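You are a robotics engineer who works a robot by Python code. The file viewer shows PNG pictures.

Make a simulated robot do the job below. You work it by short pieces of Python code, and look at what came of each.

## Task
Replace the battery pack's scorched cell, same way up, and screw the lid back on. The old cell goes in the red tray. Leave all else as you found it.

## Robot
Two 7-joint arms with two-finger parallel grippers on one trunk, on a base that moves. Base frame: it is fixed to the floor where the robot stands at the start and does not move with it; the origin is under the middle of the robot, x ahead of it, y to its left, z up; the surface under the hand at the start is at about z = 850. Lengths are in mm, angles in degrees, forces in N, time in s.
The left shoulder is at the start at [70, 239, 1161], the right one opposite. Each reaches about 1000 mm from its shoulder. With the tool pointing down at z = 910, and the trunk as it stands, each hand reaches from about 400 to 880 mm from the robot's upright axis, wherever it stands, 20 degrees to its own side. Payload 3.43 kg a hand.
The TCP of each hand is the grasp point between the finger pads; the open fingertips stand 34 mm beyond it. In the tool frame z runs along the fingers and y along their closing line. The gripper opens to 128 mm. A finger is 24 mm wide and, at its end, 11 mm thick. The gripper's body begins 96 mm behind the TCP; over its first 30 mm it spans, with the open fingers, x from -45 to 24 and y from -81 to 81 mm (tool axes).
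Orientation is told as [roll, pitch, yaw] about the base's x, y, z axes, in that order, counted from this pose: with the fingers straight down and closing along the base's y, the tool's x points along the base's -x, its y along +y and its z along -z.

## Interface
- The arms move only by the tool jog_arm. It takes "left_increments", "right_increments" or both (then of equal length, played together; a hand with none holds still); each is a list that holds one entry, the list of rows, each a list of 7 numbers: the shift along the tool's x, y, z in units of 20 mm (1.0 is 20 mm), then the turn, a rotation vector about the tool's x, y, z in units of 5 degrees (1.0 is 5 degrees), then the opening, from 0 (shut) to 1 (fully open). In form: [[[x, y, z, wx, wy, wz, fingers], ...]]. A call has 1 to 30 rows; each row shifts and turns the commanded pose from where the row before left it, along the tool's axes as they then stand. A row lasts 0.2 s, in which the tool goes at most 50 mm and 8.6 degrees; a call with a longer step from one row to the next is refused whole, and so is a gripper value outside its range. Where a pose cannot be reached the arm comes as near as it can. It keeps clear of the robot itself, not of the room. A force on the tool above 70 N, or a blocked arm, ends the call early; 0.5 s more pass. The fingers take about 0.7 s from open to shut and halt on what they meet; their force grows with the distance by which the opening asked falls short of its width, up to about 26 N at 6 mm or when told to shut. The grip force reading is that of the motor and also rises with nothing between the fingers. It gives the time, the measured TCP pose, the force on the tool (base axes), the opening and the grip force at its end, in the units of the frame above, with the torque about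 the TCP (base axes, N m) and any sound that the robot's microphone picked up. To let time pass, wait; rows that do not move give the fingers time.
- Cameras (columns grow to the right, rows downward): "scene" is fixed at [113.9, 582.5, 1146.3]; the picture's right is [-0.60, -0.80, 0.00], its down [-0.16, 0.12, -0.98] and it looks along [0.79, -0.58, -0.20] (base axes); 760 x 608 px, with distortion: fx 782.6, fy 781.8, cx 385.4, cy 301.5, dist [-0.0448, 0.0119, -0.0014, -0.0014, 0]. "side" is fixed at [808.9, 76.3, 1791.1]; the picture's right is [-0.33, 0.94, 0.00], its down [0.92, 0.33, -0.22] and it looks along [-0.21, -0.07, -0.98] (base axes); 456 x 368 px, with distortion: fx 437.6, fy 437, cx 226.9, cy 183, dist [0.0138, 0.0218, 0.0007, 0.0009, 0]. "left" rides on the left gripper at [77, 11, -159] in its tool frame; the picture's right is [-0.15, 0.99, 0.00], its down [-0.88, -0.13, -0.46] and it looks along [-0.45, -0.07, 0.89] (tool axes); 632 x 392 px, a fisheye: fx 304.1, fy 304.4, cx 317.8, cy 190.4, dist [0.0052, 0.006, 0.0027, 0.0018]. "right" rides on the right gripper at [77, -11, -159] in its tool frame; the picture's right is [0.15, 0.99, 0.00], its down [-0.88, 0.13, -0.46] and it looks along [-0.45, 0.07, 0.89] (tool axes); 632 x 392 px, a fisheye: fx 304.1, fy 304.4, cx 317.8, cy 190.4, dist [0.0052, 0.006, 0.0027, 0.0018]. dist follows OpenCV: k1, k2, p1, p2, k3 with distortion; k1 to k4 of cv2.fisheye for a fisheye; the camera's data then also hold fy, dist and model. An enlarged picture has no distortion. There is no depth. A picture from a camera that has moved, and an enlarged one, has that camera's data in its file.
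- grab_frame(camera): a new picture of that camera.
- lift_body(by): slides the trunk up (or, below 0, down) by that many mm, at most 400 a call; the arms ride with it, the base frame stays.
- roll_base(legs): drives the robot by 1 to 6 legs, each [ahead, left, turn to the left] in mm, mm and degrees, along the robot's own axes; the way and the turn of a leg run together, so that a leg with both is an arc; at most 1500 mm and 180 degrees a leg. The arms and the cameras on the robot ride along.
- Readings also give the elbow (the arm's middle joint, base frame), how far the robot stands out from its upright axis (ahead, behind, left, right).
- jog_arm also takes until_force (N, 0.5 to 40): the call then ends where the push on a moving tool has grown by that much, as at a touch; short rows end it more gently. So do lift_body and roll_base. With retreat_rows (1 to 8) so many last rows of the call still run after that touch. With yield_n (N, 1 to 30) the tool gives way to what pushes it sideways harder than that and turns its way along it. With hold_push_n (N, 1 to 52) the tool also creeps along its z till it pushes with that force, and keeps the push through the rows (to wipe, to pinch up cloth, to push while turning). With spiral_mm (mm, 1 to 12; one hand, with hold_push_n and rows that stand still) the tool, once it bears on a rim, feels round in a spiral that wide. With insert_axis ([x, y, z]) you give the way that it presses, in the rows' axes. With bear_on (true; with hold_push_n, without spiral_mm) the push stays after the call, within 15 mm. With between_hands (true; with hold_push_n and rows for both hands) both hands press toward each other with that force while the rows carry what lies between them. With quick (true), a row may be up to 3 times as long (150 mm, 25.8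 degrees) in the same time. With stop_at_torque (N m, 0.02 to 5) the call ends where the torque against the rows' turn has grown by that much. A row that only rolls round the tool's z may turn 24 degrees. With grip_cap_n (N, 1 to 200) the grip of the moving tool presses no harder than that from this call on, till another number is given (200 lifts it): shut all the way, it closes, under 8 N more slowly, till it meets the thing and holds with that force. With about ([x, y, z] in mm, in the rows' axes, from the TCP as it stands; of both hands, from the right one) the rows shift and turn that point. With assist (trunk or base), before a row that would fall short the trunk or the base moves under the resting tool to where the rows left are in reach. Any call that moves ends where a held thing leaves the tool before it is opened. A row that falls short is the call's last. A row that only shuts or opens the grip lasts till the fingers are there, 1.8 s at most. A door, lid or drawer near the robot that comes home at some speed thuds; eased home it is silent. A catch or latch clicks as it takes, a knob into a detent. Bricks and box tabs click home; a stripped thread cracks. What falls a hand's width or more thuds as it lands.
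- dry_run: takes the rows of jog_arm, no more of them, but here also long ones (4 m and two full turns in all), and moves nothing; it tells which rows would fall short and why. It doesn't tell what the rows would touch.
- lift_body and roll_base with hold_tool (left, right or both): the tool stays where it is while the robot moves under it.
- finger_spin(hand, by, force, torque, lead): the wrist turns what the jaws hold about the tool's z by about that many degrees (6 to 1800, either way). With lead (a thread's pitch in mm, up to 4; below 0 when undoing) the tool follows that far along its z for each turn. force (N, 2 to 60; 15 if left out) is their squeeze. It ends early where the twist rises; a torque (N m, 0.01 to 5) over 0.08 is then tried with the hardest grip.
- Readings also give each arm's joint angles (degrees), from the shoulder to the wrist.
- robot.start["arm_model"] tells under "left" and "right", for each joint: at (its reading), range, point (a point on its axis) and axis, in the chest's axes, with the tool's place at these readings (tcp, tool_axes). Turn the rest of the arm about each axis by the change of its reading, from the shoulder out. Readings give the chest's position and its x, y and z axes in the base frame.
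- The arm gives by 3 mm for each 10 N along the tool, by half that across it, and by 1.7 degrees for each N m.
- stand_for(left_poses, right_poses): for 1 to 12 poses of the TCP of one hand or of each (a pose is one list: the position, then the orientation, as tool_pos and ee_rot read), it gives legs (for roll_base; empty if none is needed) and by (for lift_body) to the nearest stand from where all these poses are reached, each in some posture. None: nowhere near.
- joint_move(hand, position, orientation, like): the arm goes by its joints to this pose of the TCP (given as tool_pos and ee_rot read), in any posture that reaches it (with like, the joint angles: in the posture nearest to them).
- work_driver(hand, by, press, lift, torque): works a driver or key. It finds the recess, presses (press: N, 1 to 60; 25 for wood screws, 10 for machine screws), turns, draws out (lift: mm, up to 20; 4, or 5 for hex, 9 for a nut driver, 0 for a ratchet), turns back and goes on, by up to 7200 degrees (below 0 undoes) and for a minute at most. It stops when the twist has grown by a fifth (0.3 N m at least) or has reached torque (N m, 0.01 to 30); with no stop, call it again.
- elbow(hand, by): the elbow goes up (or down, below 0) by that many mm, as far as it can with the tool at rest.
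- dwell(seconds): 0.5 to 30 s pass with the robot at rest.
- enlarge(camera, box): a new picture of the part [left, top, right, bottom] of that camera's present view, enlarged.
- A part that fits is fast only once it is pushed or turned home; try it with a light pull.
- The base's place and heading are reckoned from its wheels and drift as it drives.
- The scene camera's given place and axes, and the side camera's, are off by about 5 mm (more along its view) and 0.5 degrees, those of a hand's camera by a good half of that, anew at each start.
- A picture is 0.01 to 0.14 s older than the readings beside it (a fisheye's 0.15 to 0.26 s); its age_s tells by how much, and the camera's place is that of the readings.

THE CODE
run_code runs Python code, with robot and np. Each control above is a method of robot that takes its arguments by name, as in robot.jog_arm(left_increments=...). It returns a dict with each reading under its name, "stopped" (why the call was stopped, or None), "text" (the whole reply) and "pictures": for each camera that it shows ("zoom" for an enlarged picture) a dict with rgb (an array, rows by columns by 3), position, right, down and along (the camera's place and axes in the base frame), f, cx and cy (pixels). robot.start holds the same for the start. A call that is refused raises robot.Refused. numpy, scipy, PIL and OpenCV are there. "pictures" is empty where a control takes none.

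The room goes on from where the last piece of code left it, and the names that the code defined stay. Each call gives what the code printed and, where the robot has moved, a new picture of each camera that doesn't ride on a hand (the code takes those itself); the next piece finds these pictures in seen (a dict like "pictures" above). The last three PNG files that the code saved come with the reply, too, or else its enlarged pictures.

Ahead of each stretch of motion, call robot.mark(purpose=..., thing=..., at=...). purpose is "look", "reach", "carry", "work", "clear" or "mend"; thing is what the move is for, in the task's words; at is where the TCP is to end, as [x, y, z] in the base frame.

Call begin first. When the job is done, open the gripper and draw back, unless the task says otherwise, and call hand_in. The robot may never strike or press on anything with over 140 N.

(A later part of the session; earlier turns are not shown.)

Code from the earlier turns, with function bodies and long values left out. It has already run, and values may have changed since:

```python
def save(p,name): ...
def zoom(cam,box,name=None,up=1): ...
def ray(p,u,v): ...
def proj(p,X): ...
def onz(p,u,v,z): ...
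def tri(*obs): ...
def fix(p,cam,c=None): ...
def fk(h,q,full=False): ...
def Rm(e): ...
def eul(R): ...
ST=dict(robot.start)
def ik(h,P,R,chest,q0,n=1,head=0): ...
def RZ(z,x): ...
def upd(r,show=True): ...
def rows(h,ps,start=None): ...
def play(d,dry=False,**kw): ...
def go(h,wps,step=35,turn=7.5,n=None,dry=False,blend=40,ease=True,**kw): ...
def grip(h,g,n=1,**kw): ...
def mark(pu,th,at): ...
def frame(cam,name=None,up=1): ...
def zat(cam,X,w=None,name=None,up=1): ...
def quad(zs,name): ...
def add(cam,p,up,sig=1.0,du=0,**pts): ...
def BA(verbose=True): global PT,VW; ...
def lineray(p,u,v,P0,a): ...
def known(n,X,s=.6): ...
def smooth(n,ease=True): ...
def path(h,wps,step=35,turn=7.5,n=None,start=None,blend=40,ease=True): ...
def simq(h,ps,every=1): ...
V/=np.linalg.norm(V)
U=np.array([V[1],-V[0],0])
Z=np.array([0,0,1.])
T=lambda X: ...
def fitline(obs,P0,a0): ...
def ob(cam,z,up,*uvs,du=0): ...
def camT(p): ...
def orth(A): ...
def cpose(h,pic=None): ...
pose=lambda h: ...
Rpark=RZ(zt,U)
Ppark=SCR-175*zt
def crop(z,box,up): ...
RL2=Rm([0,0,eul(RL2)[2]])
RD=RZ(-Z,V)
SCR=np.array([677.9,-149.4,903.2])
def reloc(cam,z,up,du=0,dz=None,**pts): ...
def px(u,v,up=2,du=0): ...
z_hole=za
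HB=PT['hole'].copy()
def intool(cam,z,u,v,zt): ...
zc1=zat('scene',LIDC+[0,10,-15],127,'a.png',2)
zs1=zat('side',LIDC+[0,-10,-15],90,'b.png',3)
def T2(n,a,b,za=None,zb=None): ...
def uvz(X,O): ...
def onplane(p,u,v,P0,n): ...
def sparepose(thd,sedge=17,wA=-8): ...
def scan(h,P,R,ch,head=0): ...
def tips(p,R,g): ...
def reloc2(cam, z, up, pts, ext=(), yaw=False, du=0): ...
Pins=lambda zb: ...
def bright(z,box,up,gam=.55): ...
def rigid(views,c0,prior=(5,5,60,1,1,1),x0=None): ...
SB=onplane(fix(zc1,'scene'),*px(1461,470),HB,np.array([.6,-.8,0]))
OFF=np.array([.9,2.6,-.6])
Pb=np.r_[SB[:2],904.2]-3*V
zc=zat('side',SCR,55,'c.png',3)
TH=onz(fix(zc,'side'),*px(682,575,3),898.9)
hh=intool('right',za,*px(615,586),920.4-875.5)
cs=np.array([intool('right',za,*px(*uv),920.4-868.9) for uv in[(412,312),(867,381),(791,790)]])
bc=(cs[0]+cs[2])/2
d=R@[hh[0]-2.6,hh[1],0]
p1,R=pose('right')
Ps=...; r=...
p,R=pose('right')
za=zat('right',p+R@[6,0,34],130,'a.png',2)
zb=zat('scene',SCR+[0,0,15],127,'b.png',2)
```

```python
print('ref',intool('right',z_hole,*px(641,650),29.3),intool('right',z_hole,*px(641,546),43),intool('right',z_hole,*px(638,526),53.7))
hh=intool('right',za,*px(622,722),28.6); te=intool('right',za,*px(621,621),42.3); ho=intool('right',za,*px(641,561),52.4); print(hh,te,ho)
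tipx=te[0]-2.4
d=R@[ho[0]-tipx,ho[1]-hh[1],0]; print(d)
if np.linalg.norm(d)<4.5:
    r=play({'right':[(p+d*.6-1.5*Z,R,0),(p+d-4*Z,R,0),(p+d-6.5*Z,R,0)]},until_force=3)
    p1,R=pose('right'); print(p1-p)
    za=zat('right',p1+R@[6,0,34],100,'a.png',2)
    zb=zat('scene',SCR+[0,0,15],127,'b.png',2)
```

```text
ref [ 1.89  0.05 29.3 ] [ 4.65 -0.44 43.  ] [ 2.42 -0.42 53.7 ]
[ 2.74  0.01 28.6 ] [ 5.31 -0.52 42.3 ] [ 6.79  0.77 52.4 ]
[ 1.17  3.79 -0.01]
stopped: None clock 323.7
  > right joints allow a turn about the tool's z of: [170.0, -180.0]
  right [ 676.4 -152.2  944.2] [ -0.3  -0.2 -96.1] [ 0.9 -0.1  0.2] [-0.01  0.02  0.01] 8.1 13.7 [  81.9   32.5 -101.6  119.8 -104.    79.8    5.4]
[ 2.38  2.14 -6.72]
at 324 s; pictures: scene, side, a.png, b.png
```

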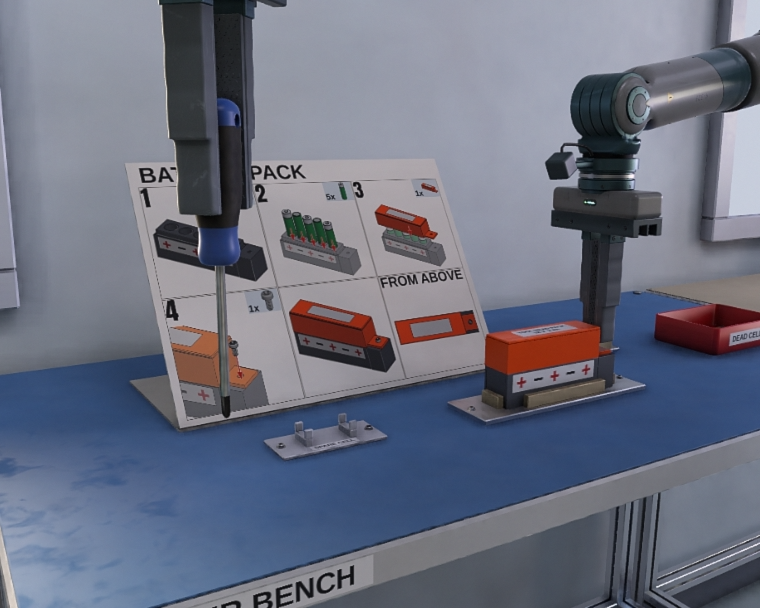

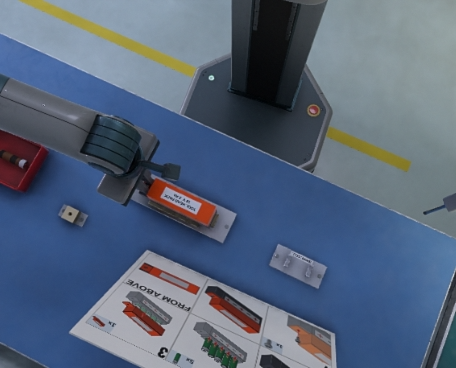

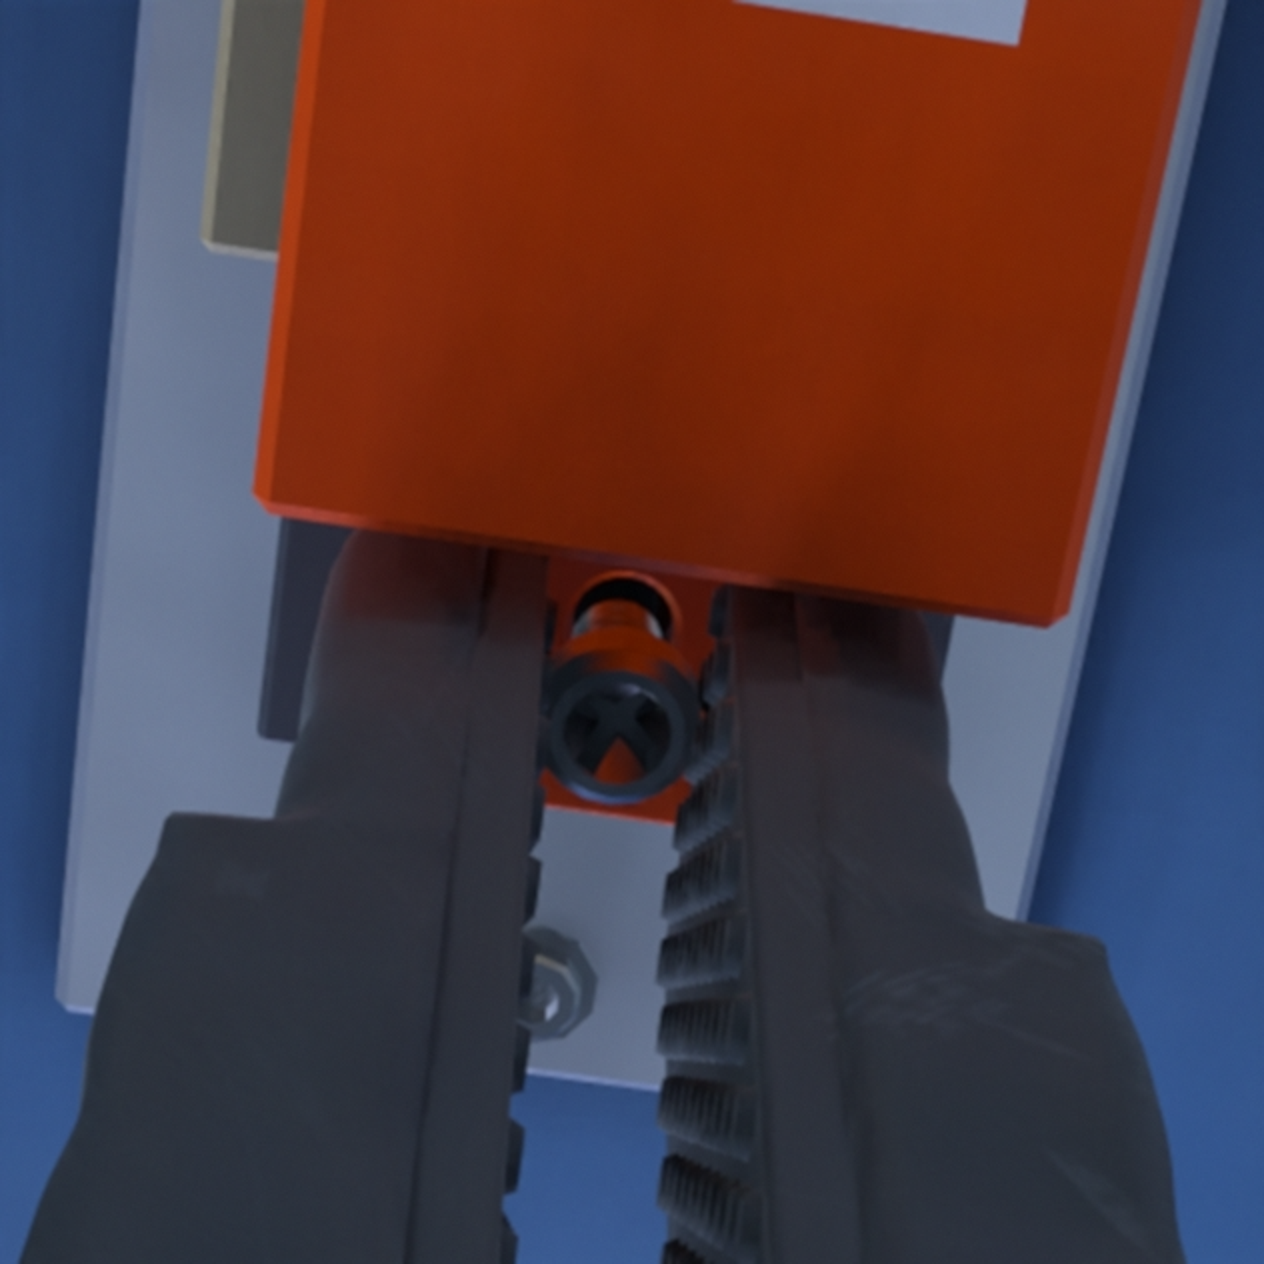

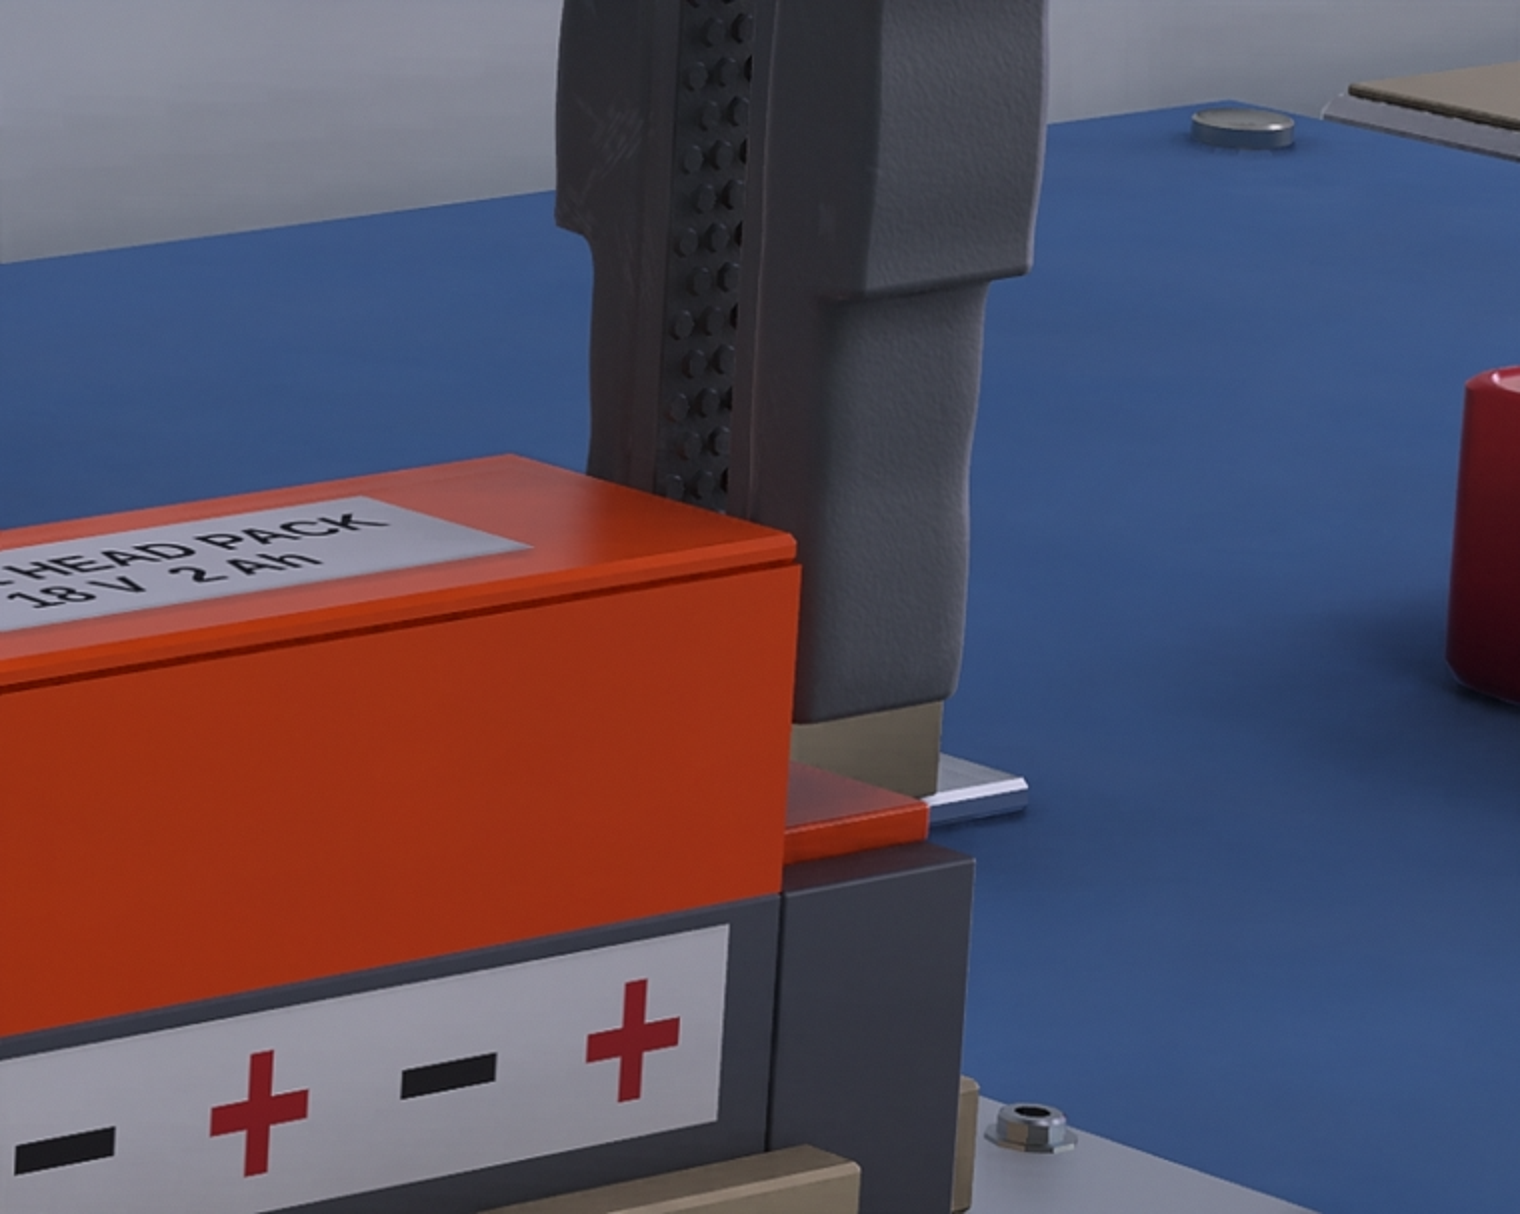

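```python
p,R=pose('right')
r=play({'right':[(p-k*Z,R,0) for k in np.linspace(1.5,10.5,7)]},until_force=3)
p1,R=pose('right'); print(p1-p)
za=zat('right',p1+R@[6,0,34],100,'a.png',1)
zb=zat('scene',SCR+[0,0,15],127,'b.png',2)
```

```text
stopped: stopped in row 6 (right hand): the force on the tool changed by as much as was asked; the commanded pose now lies on the row's line, as far along as the tool got clock 325.4
  > right joints allow a turn about the tool's z of: [170.0, -180.0]
  > stopped in row 6 (right hand): the force on the tool changed by as much as was asked; the commanded pose now lies on the row's line, as far along as the tool got
  right [ 677.2 -153.   938.5] [ -0.3  -0.2 -96.1] [-0.5 -1.   0.3] [-0.03  0.02  0.01] 8.1 14.4 [  81.4   32.4 -101.8  119.4 -104.5   79.6    5.2]
[-0.29  1.02 -5.76]
at 325 s; pictures: scene, side, a.png, b.png
```

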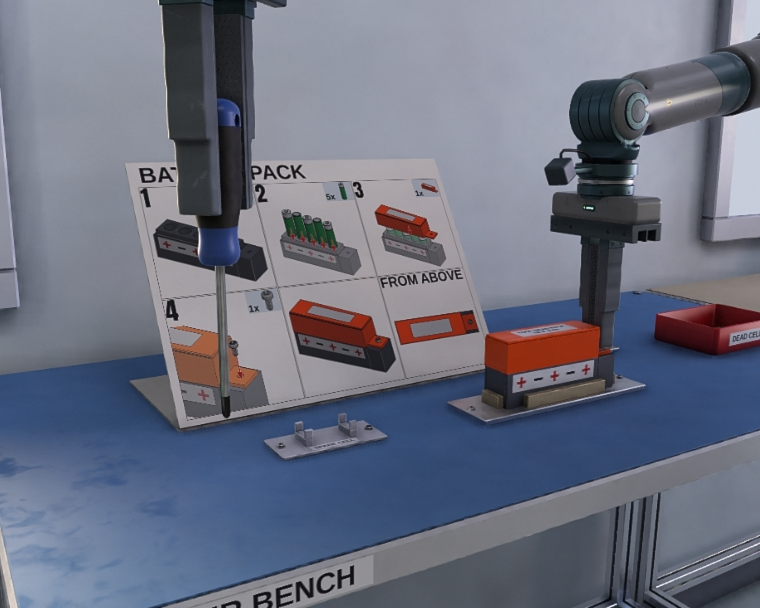

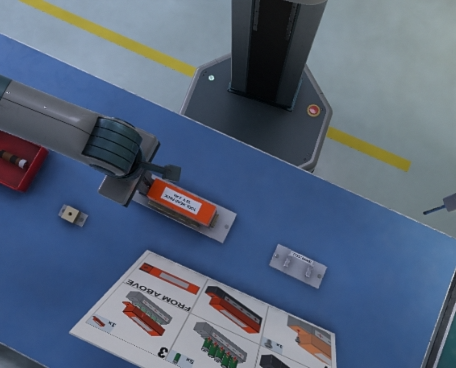

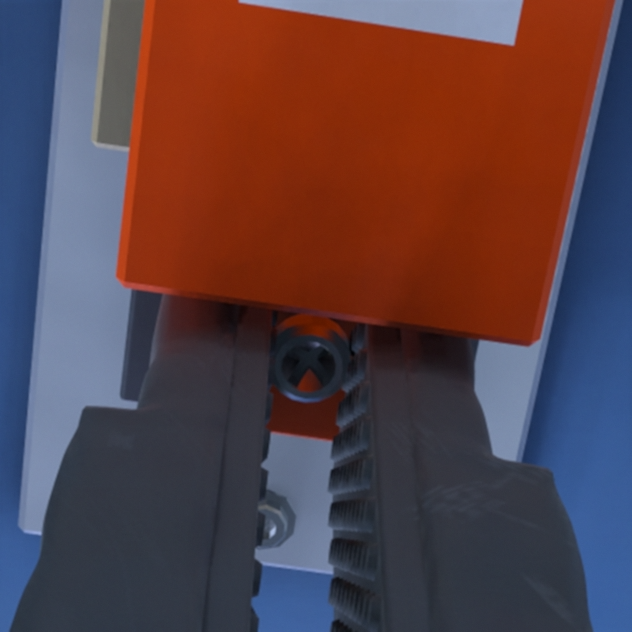

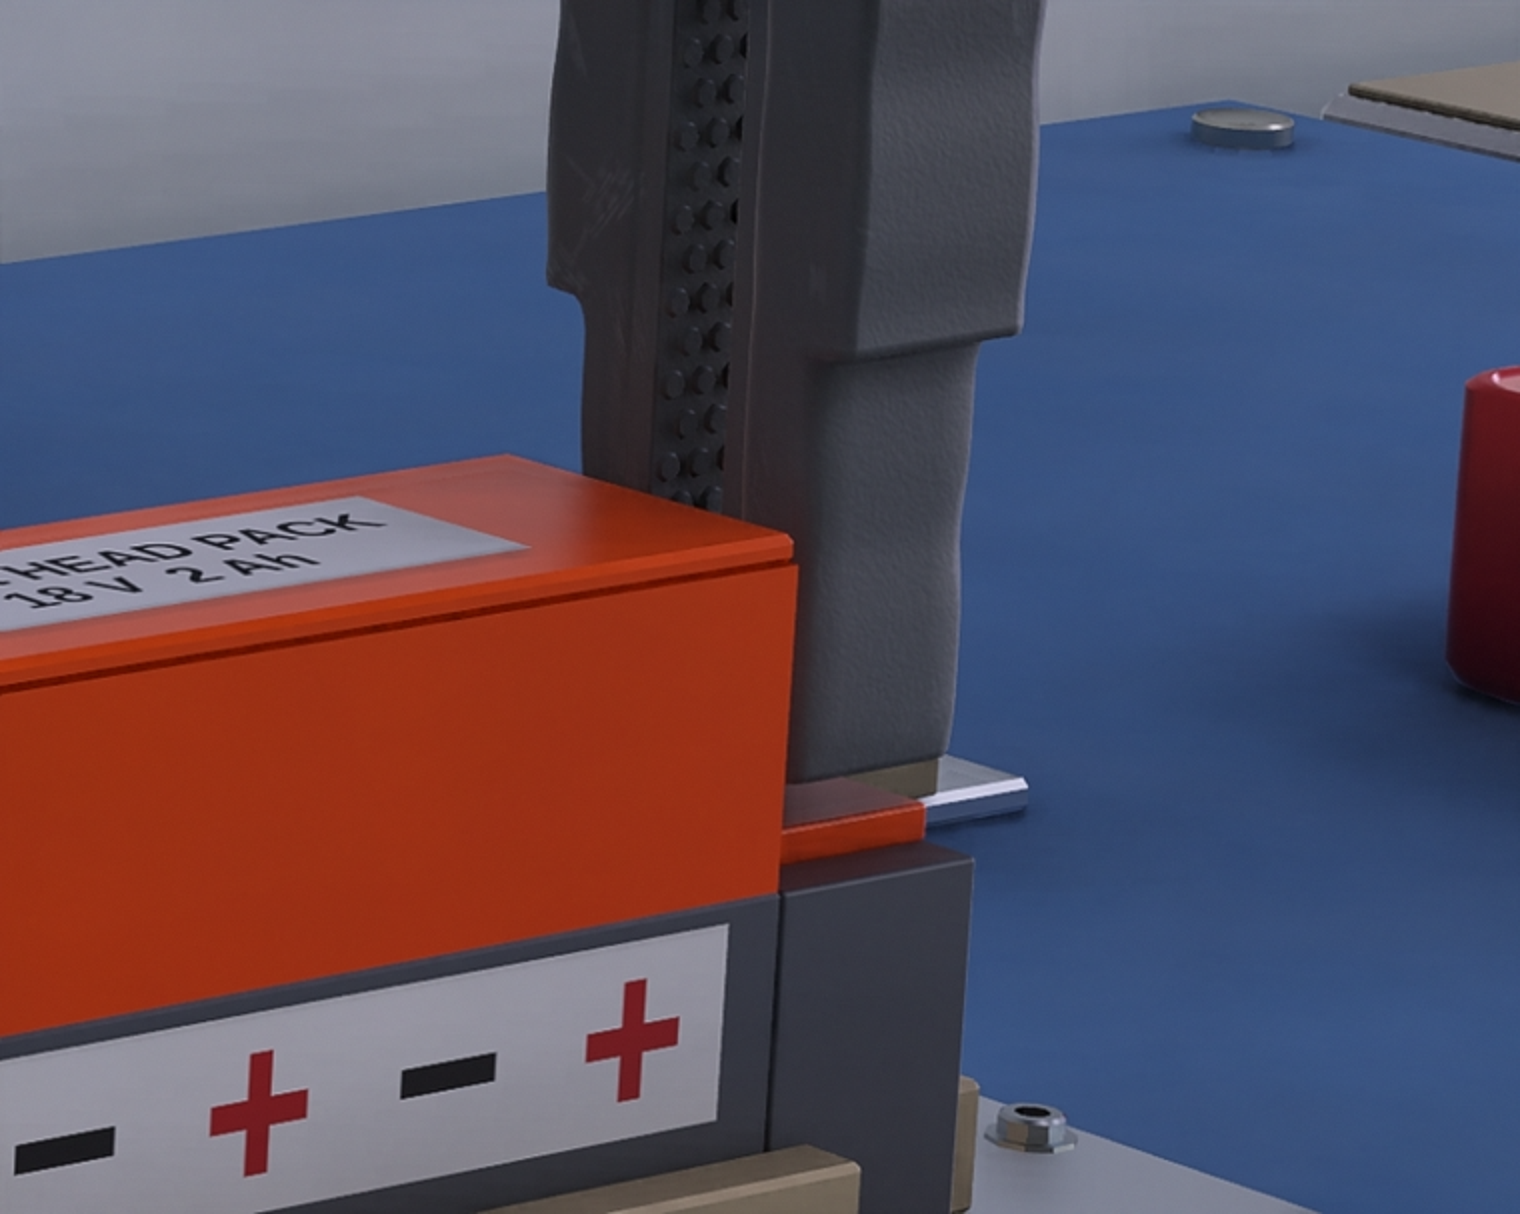

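```python
zt=937.6
bc_=intool('right',za,122.5,398.5,zt-895.1); pc_=intool('right',za,22,531,zt-854.5); hh=intool('right',za,309.5,369,28.6)
print(bc_,pc_,hh)
bs=onz(fix(zs1,'side'),*px(236,198,3),895.1); ts=onz(fix(zs1,'side'),*px(240,358,3),895.1); ps_=onz(fix(zs1,'side'),*px(91,61,3),854.5)
print('thread in tool',bc_+R.T@(ts-bs),pc_+R.T@(ts-ps_))
# same corner seen when the screw was drawn out
b0=intool('right',z_hole,*px(372,613),952.7-895.1); p0_=intool('right',z_hole,*px(224,824),952.7-854.5); h0_=intool('right',z_hole,*px(638,526),952.7-898.9)
print('by the earlier picture',bc_+h0_-b0,pc_+h0_-p0_)
r=robot.grab_frame(camera='right')
```

```text
[ -9.58 -20.16  42.5 ] [-49.87 -34.68  83.1 ] [ 2.75  0.05 28.6 ]
thread in tool [ 1.58 -0.36 42.38] [ 1.25 -0.48 42.15]
by the earlier picture [ 2.25 -0.07 38.7 ] [ 2.78 -0.14 38.7 ]
at 325 s; pictures: none, as the robot has not moved
```

```python
p,R=pose('right'); d=-.75*V-.2*U
r=play({'right':[(p+d-k*Z,R,0) for k in(0,.5,1.5,2.5,3.5,4.3)]},until_force=3.5)
p1,R=pose('right'); print(p1-p)
za=zat('right',p1+R@[6,0,34],100,'a.png',1)
zb=zat('scene',SCR+[0,0,15],127,'b.png',2)
```

```text
stopped: stopped in row 6 (right hand): the force on the tool changed by as much as was asked; the commanded pose now lies on the row's line, as far along as the tool got clock 327.2
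  > right joints allow a turn about the tool's z of: [170.0, -180.0]
  > stopped in row 6 (right hand): the force on the tool changed by as much as was asked; the commanded pose now lies on the row's line, as far along as the tool got
  right [ 675.7 -153.9  935.8] [ -0.3  -0.2 -96.1] [-0.5 -0.4 -0.5] [-0.04  0.05  0.05] 8.1 14.1 [  81.1   32.5 -101.9  119.4 -104.9   79.4    5.2]
[-0.68 -1.56 -1.42]
at 327 s; pictures: scene, side, a.png, b.png
```

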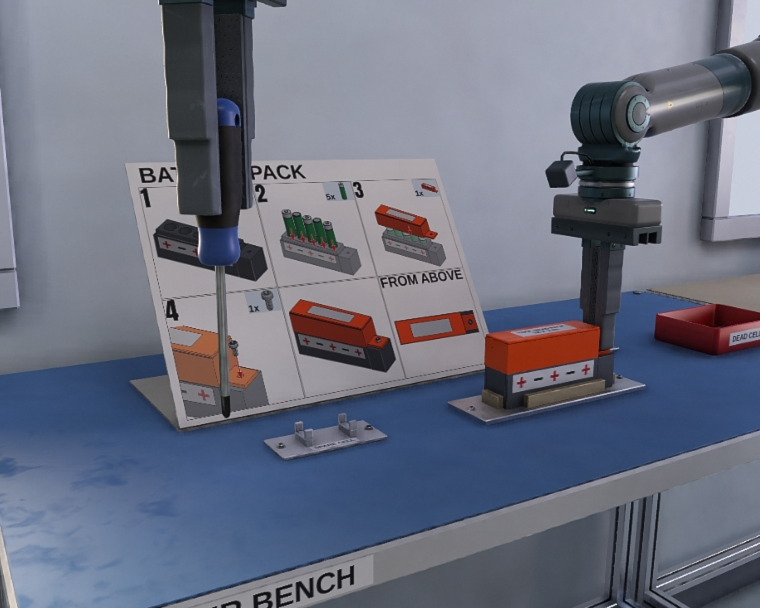

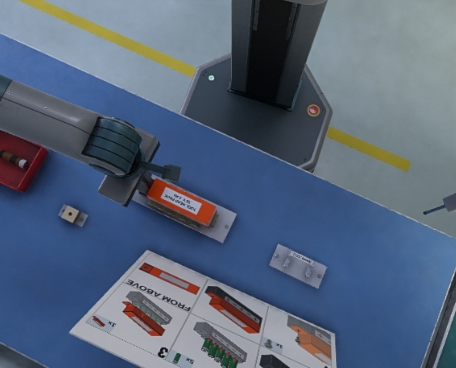

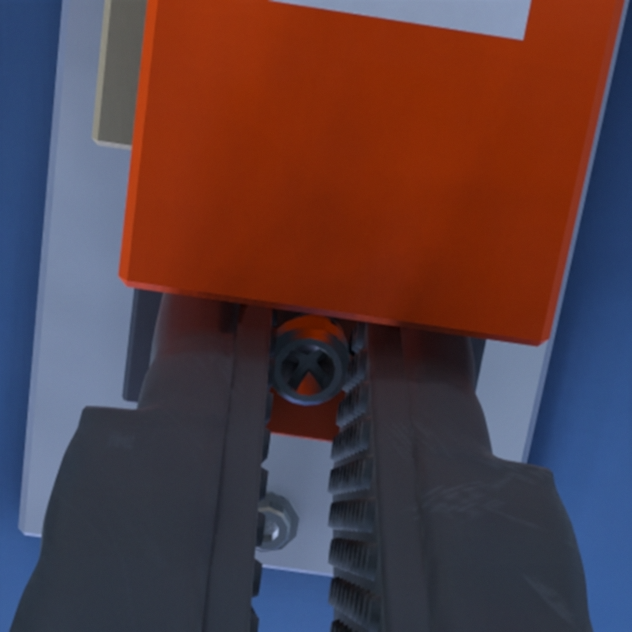

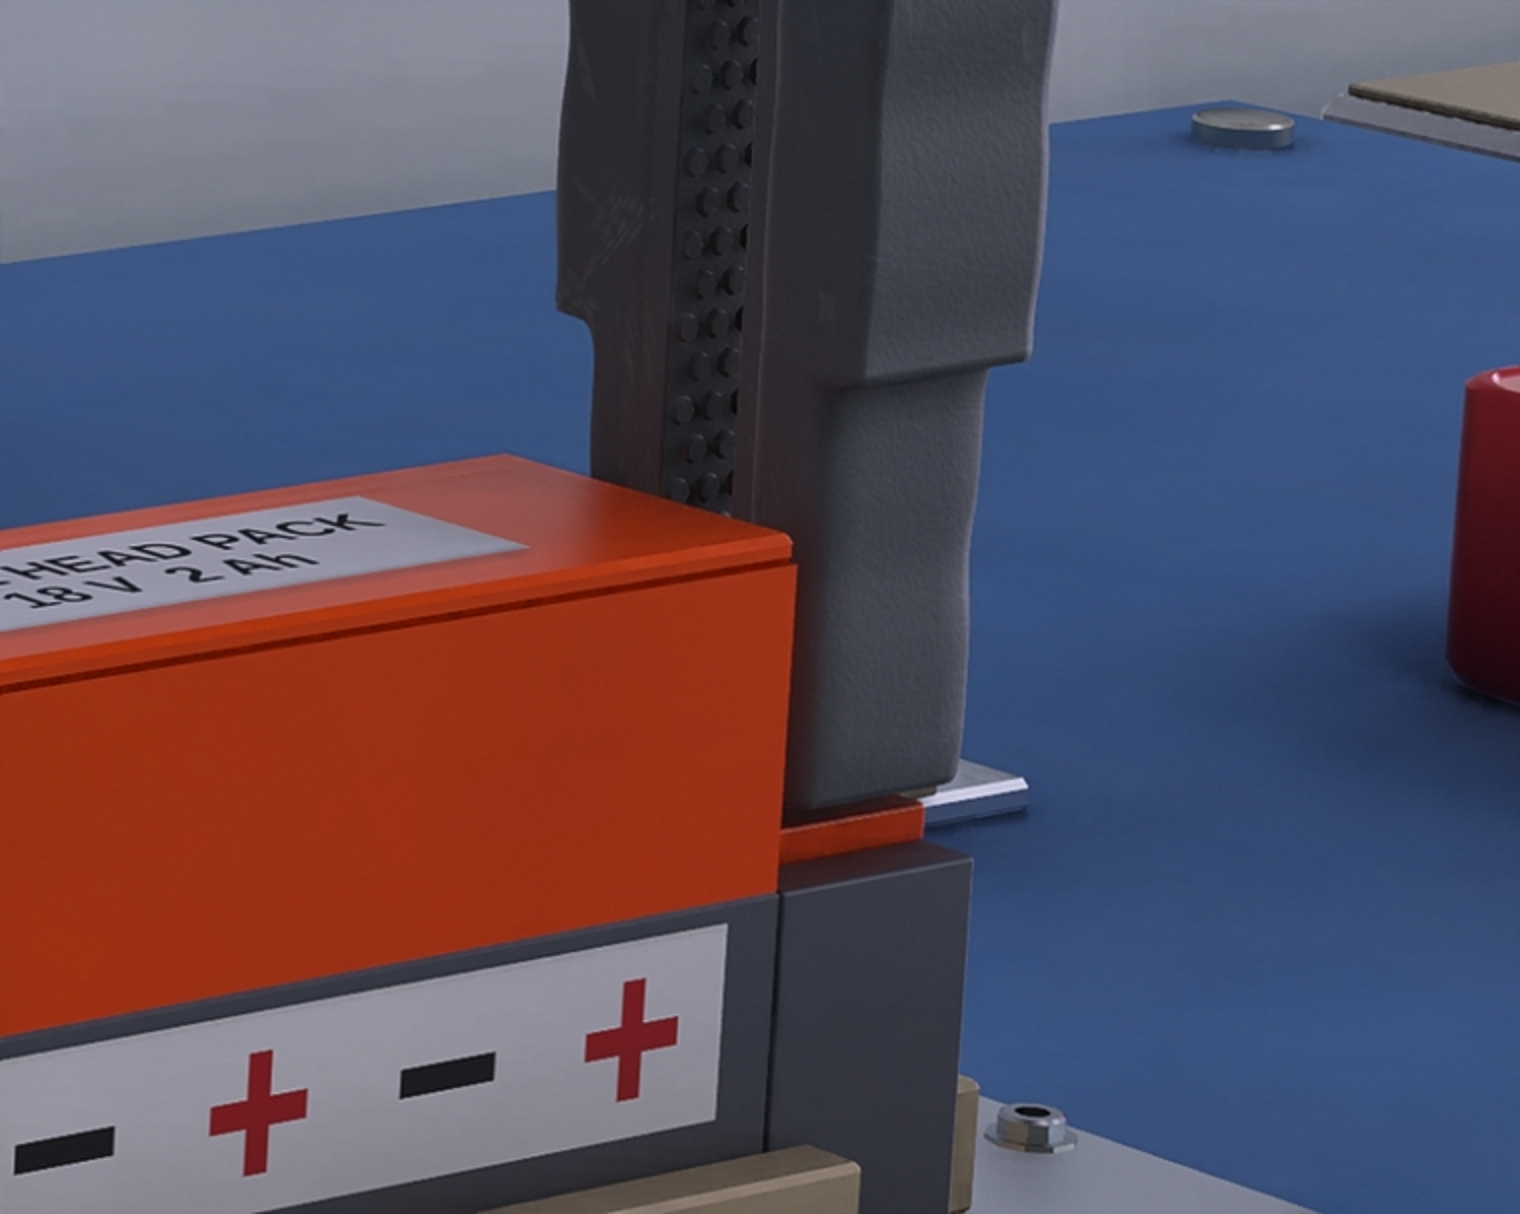

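```python
mark('clear','lid screw',Ppark)
r=grip('right',20)
p,R=pose('right'); pL,RLc=pose('left')
SC2=np.array([678.0,-149.6,907.3]); TIP=np.array([.6,0,172.])
OFF=np.array([.9,2.0,0])
PLs=SC2+9*Z-RL2@TIP-OFF
pr=path('right',[(p+16*Z,R,20,8),(p+55*Z-12*V,R,24,20),(Ppark-OFF,Rpark,50)],blend=25)
pl=path('left',[(PLs+48*Z+10*V,RL2,0),(PLs+26*Z,RL2,0,14),(PLs,RL2,0,10)],step=40,blend=25)
pl=[(pL,RLc,0)]*4+pl
n=max(len(pl),len(pr)); pl+= [pl[-1]]*(n-len(pl)); pr+=[pr[-1]]*(n-len(pr))
for a,b in list(zip(pl,pr))[8::2]: print((a[0]+a[1]@TIP).round(0),(b[0]+b[1]@[100,0,-165]).round(0),(b[0]+b[1]@[0,0,-236]).round(0))
r=play({'right':pr,'left':pl},dry=True)
za=zat('right',p+R@[6,0,34],100,'a.png',1)
```

```text
stopped: None clock 327.7
  > left_mean force: [0.01, 0.32, -0.98]
  > right_mean force: [-0.31, -0.2, -0.02]
  > right joints allow a turn about the tool's z of: [170.0, -180.0]
  right [ 676.1 -153.4  935.3] [ -0.2  -0.3 -96.1] [-0.3 -0.7 -0.7] [ 0.01 -0.02  0.02] 20.1 0.2 [  81.1   32.4 -101.9  119.4 -104.8   79.5    5.3]
[599. 217. 962.] [ 745. -163. 1163.] [ 707. -268. 1213.]
[616. 140. 963.] [ 764. -220. 1157.] [ 711. -322. 1198.]
[633.  63. 963.] [ 775. -279. 1143.] [ 707. -374. 1179.]
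[650. -14. 963.] [ 777. -338. 1124.] [ 695. -423. 1155.]
[667. -91. 964.] [ 769. -394. 1100.] [ 675. -466. 1130.]
[ 678. -145.  956.] [ 754. -441. 1075.] [ 651. -499. 1107.]
[ 677. -152.  933.] [ 744. -461. 1063.] [ 638. -513. 1096.]
[ 677. -152.  919.] [ 744. -461. 1063.] [ 638. -513. 1096.]
24 rows; every row is in reach
at 328 s; pictures: scene, side, a.png
```

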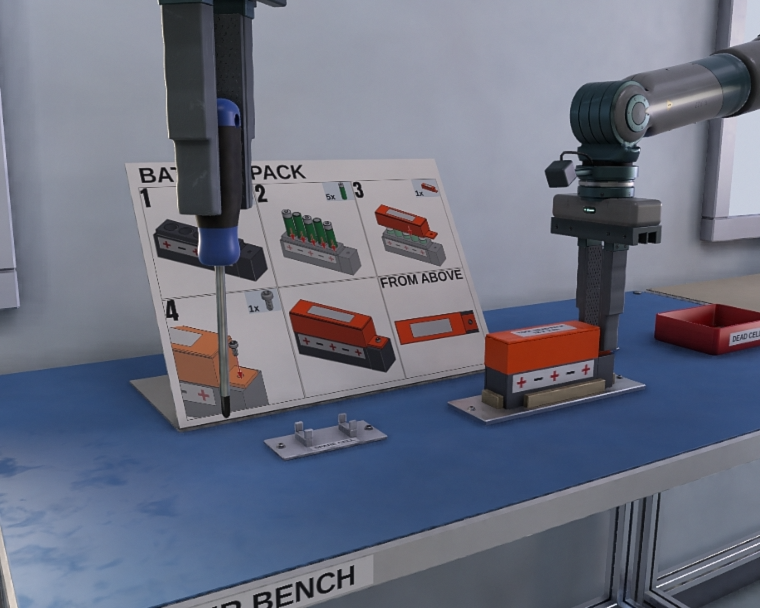

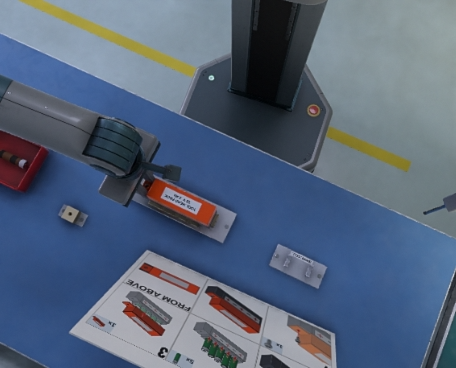

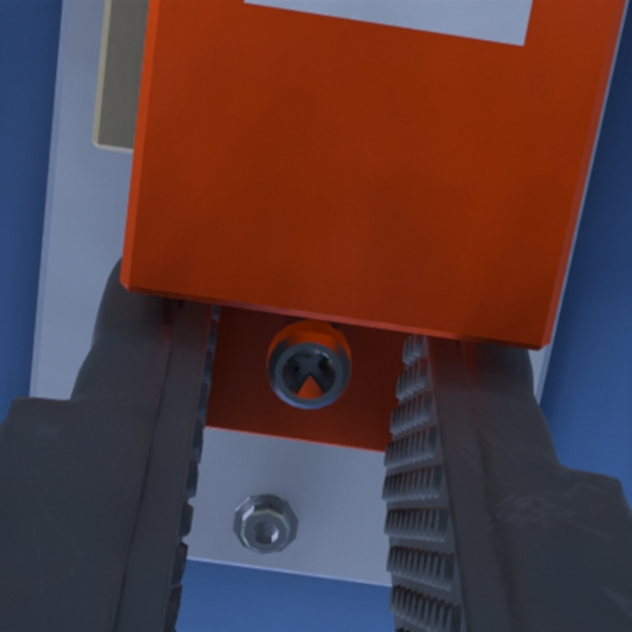

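```python
mark('reach','lid screw',PLs)
r=play({'right':pr,'left':pl})
p,R=pose('left'); print(p,eul(R),p+R@TIP+OFF)
z19=zat('right',SCR+[0,0,5],60); z20=zat('left',SCR,60); quad([z19,z20],'a.png')
z21=zat('side',SCR,50,'b.png',2)
z22=zat('scene',np.r_[SCR[:2],975],150,'c.png',2)
```

```text
stopped: None clock 333.8
  > left joints allow a turn about the tool's z of: [300.0, -30.0]
  > right joints allow a turn about the tool's z of: [200.0, -180.0]
  left [ 676.1 -153.1 1086.6] [  -0.1   -0.3 -142.6] [-0.3 -0.7 -1.4] [ 0.02 -0.04 -0.03] 32.4 25.6 [ 88.4   2.7 -85.6 102.3 -90.8  94.3 136.7]
  right [ 661.6 -308.1  983.2] [-62.4   0.4 174. ] [-0.1  0.1 -0.4] [0.01 0.   0.03] 48.4 0.1 [ 53.5  75.8 -82.  112.6 -37.6  39.8  -1.7]
[ 673.91 -151.58 1086.82] [   0.06   -0.25 -142.63] [ 674.79 -149.81  914.82]
at 334 s; pictures: scene, side, a.png, b.png, c.png
```

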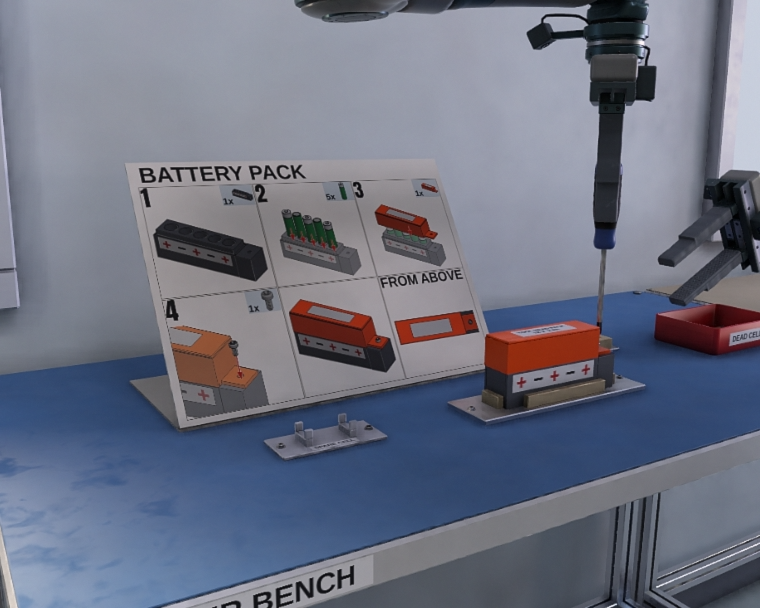

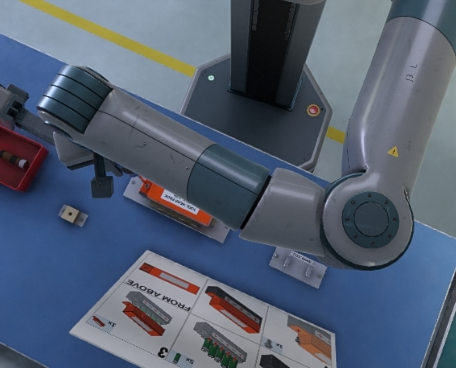

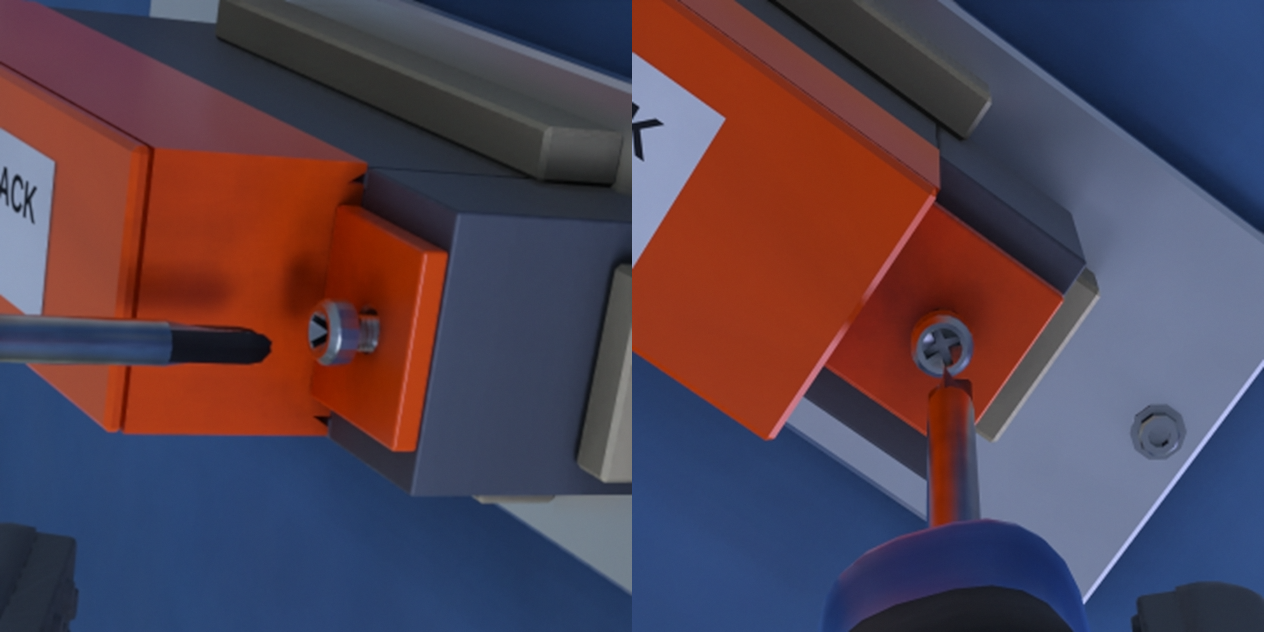

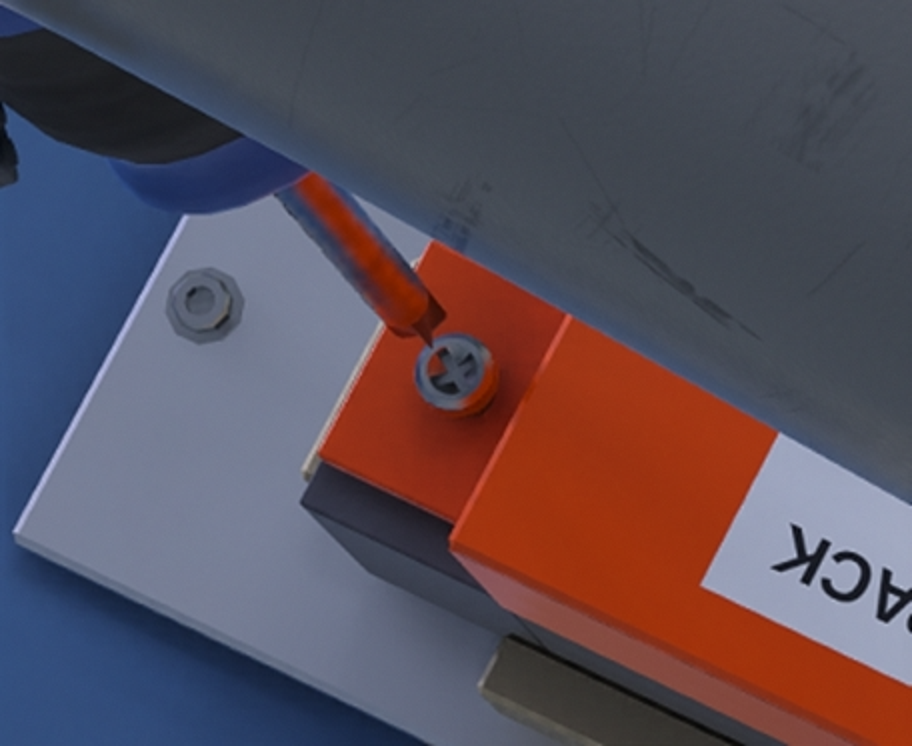

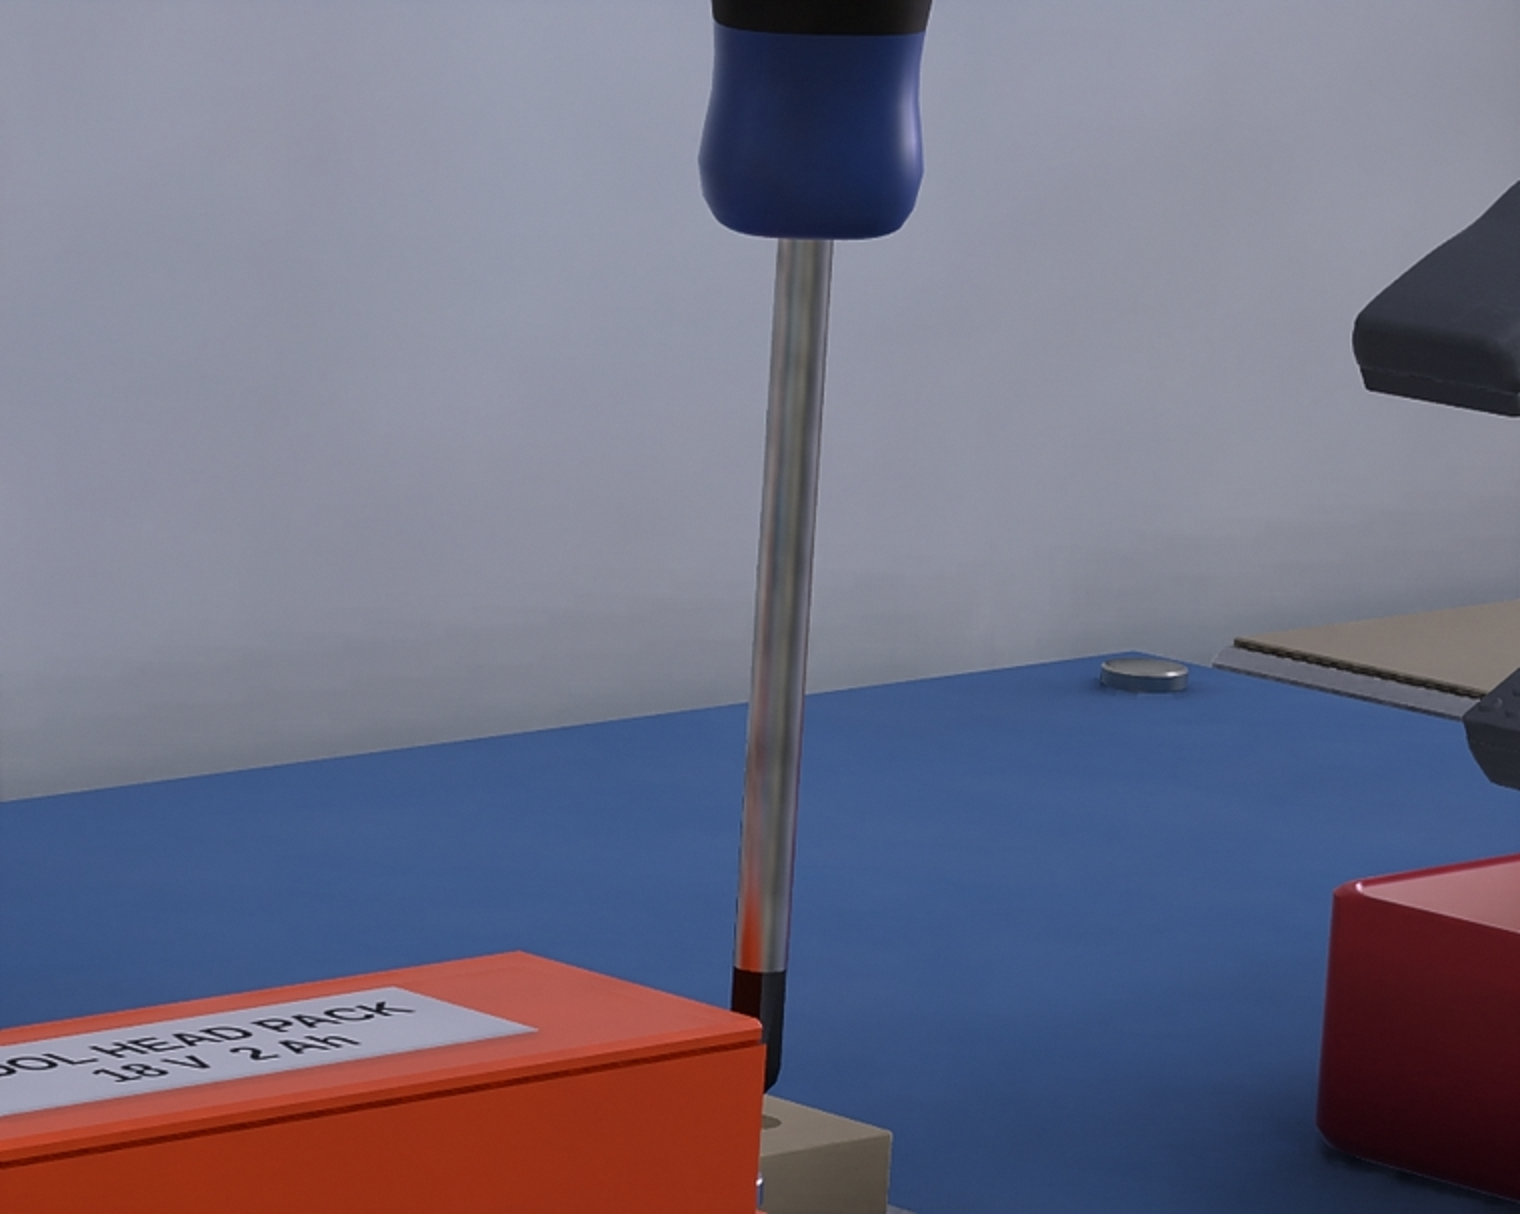

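```python
def tipoff(rh,rs,lh,ls,H,extra=[]):
    out=[]
    for cam,z,h,ss,du in(('right',z19,rh,rs,0),('left',z20,lh,ls,632)):
        q=fix(z,cam); o,d=ray(q,h[0]-du,h[1]); q['position']=o+(H-(o+d*((H-o)@d)))
        out+=[(q,u-du,v) for u,v in ss]
    Pd,ad=fitline(out+extra,H,-Z); print('axis at head',Pd-H,np.degrees(ad)); return Pd-H
H=onz(fix(z21,'side'),*px(453,372),907.0); print(H)
e=tipoff((319,332),[(271,347),(171,343),(5,338.5)],(944,347),[(951,400),(953.5,515)],H,ob('side',z21,2,(412,314),(300,184))+ob('scene',z22,2,(759.5,971),(805,245)))
r=go('left',[(p-e-2*Z,R,0)],n=3)
p,R=pose('left'); print(p,eul(R))
z19=zat('right',SCR+[0,0,5],60); z20=zat('left',SCR,60); quad([z19,z20],'a.png')
z21=zat('side',SCR,50,'b.png',2)
```

```text
[ 678.32 -149.49  907.  ]
res [-0.06  0.06 -0.02 -0.03  0.1   0.02 -0.1  -0.    0.04]
s [  -8.32  -23.45  -47.15  -20.04  -73.76  -18.75  -79.77  -24.15 -110.49]
axis at head [-1.91 -1.97  0.  ] [ -0.06  -0.16 -57.3 ]
stopped: None clock 335.0
  > left joints allow a turn about the tool's z of: [300.0, -40.0]
  left [ 676.  -152.9 1086.1] [  -0.2    0.2 -142.7] [-0.1 -0.8 -1. ] [-0.02  0.02  0.02] 32.4 25.9 [ 88.4   2.5 -85.9 102.  -91.   94.5 136.7]
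[ 676.82 -151.01 1085.75] [  -0.13    0.28 -142.69]
at 335 s; pictures: scene, side, a.png, b.png
```

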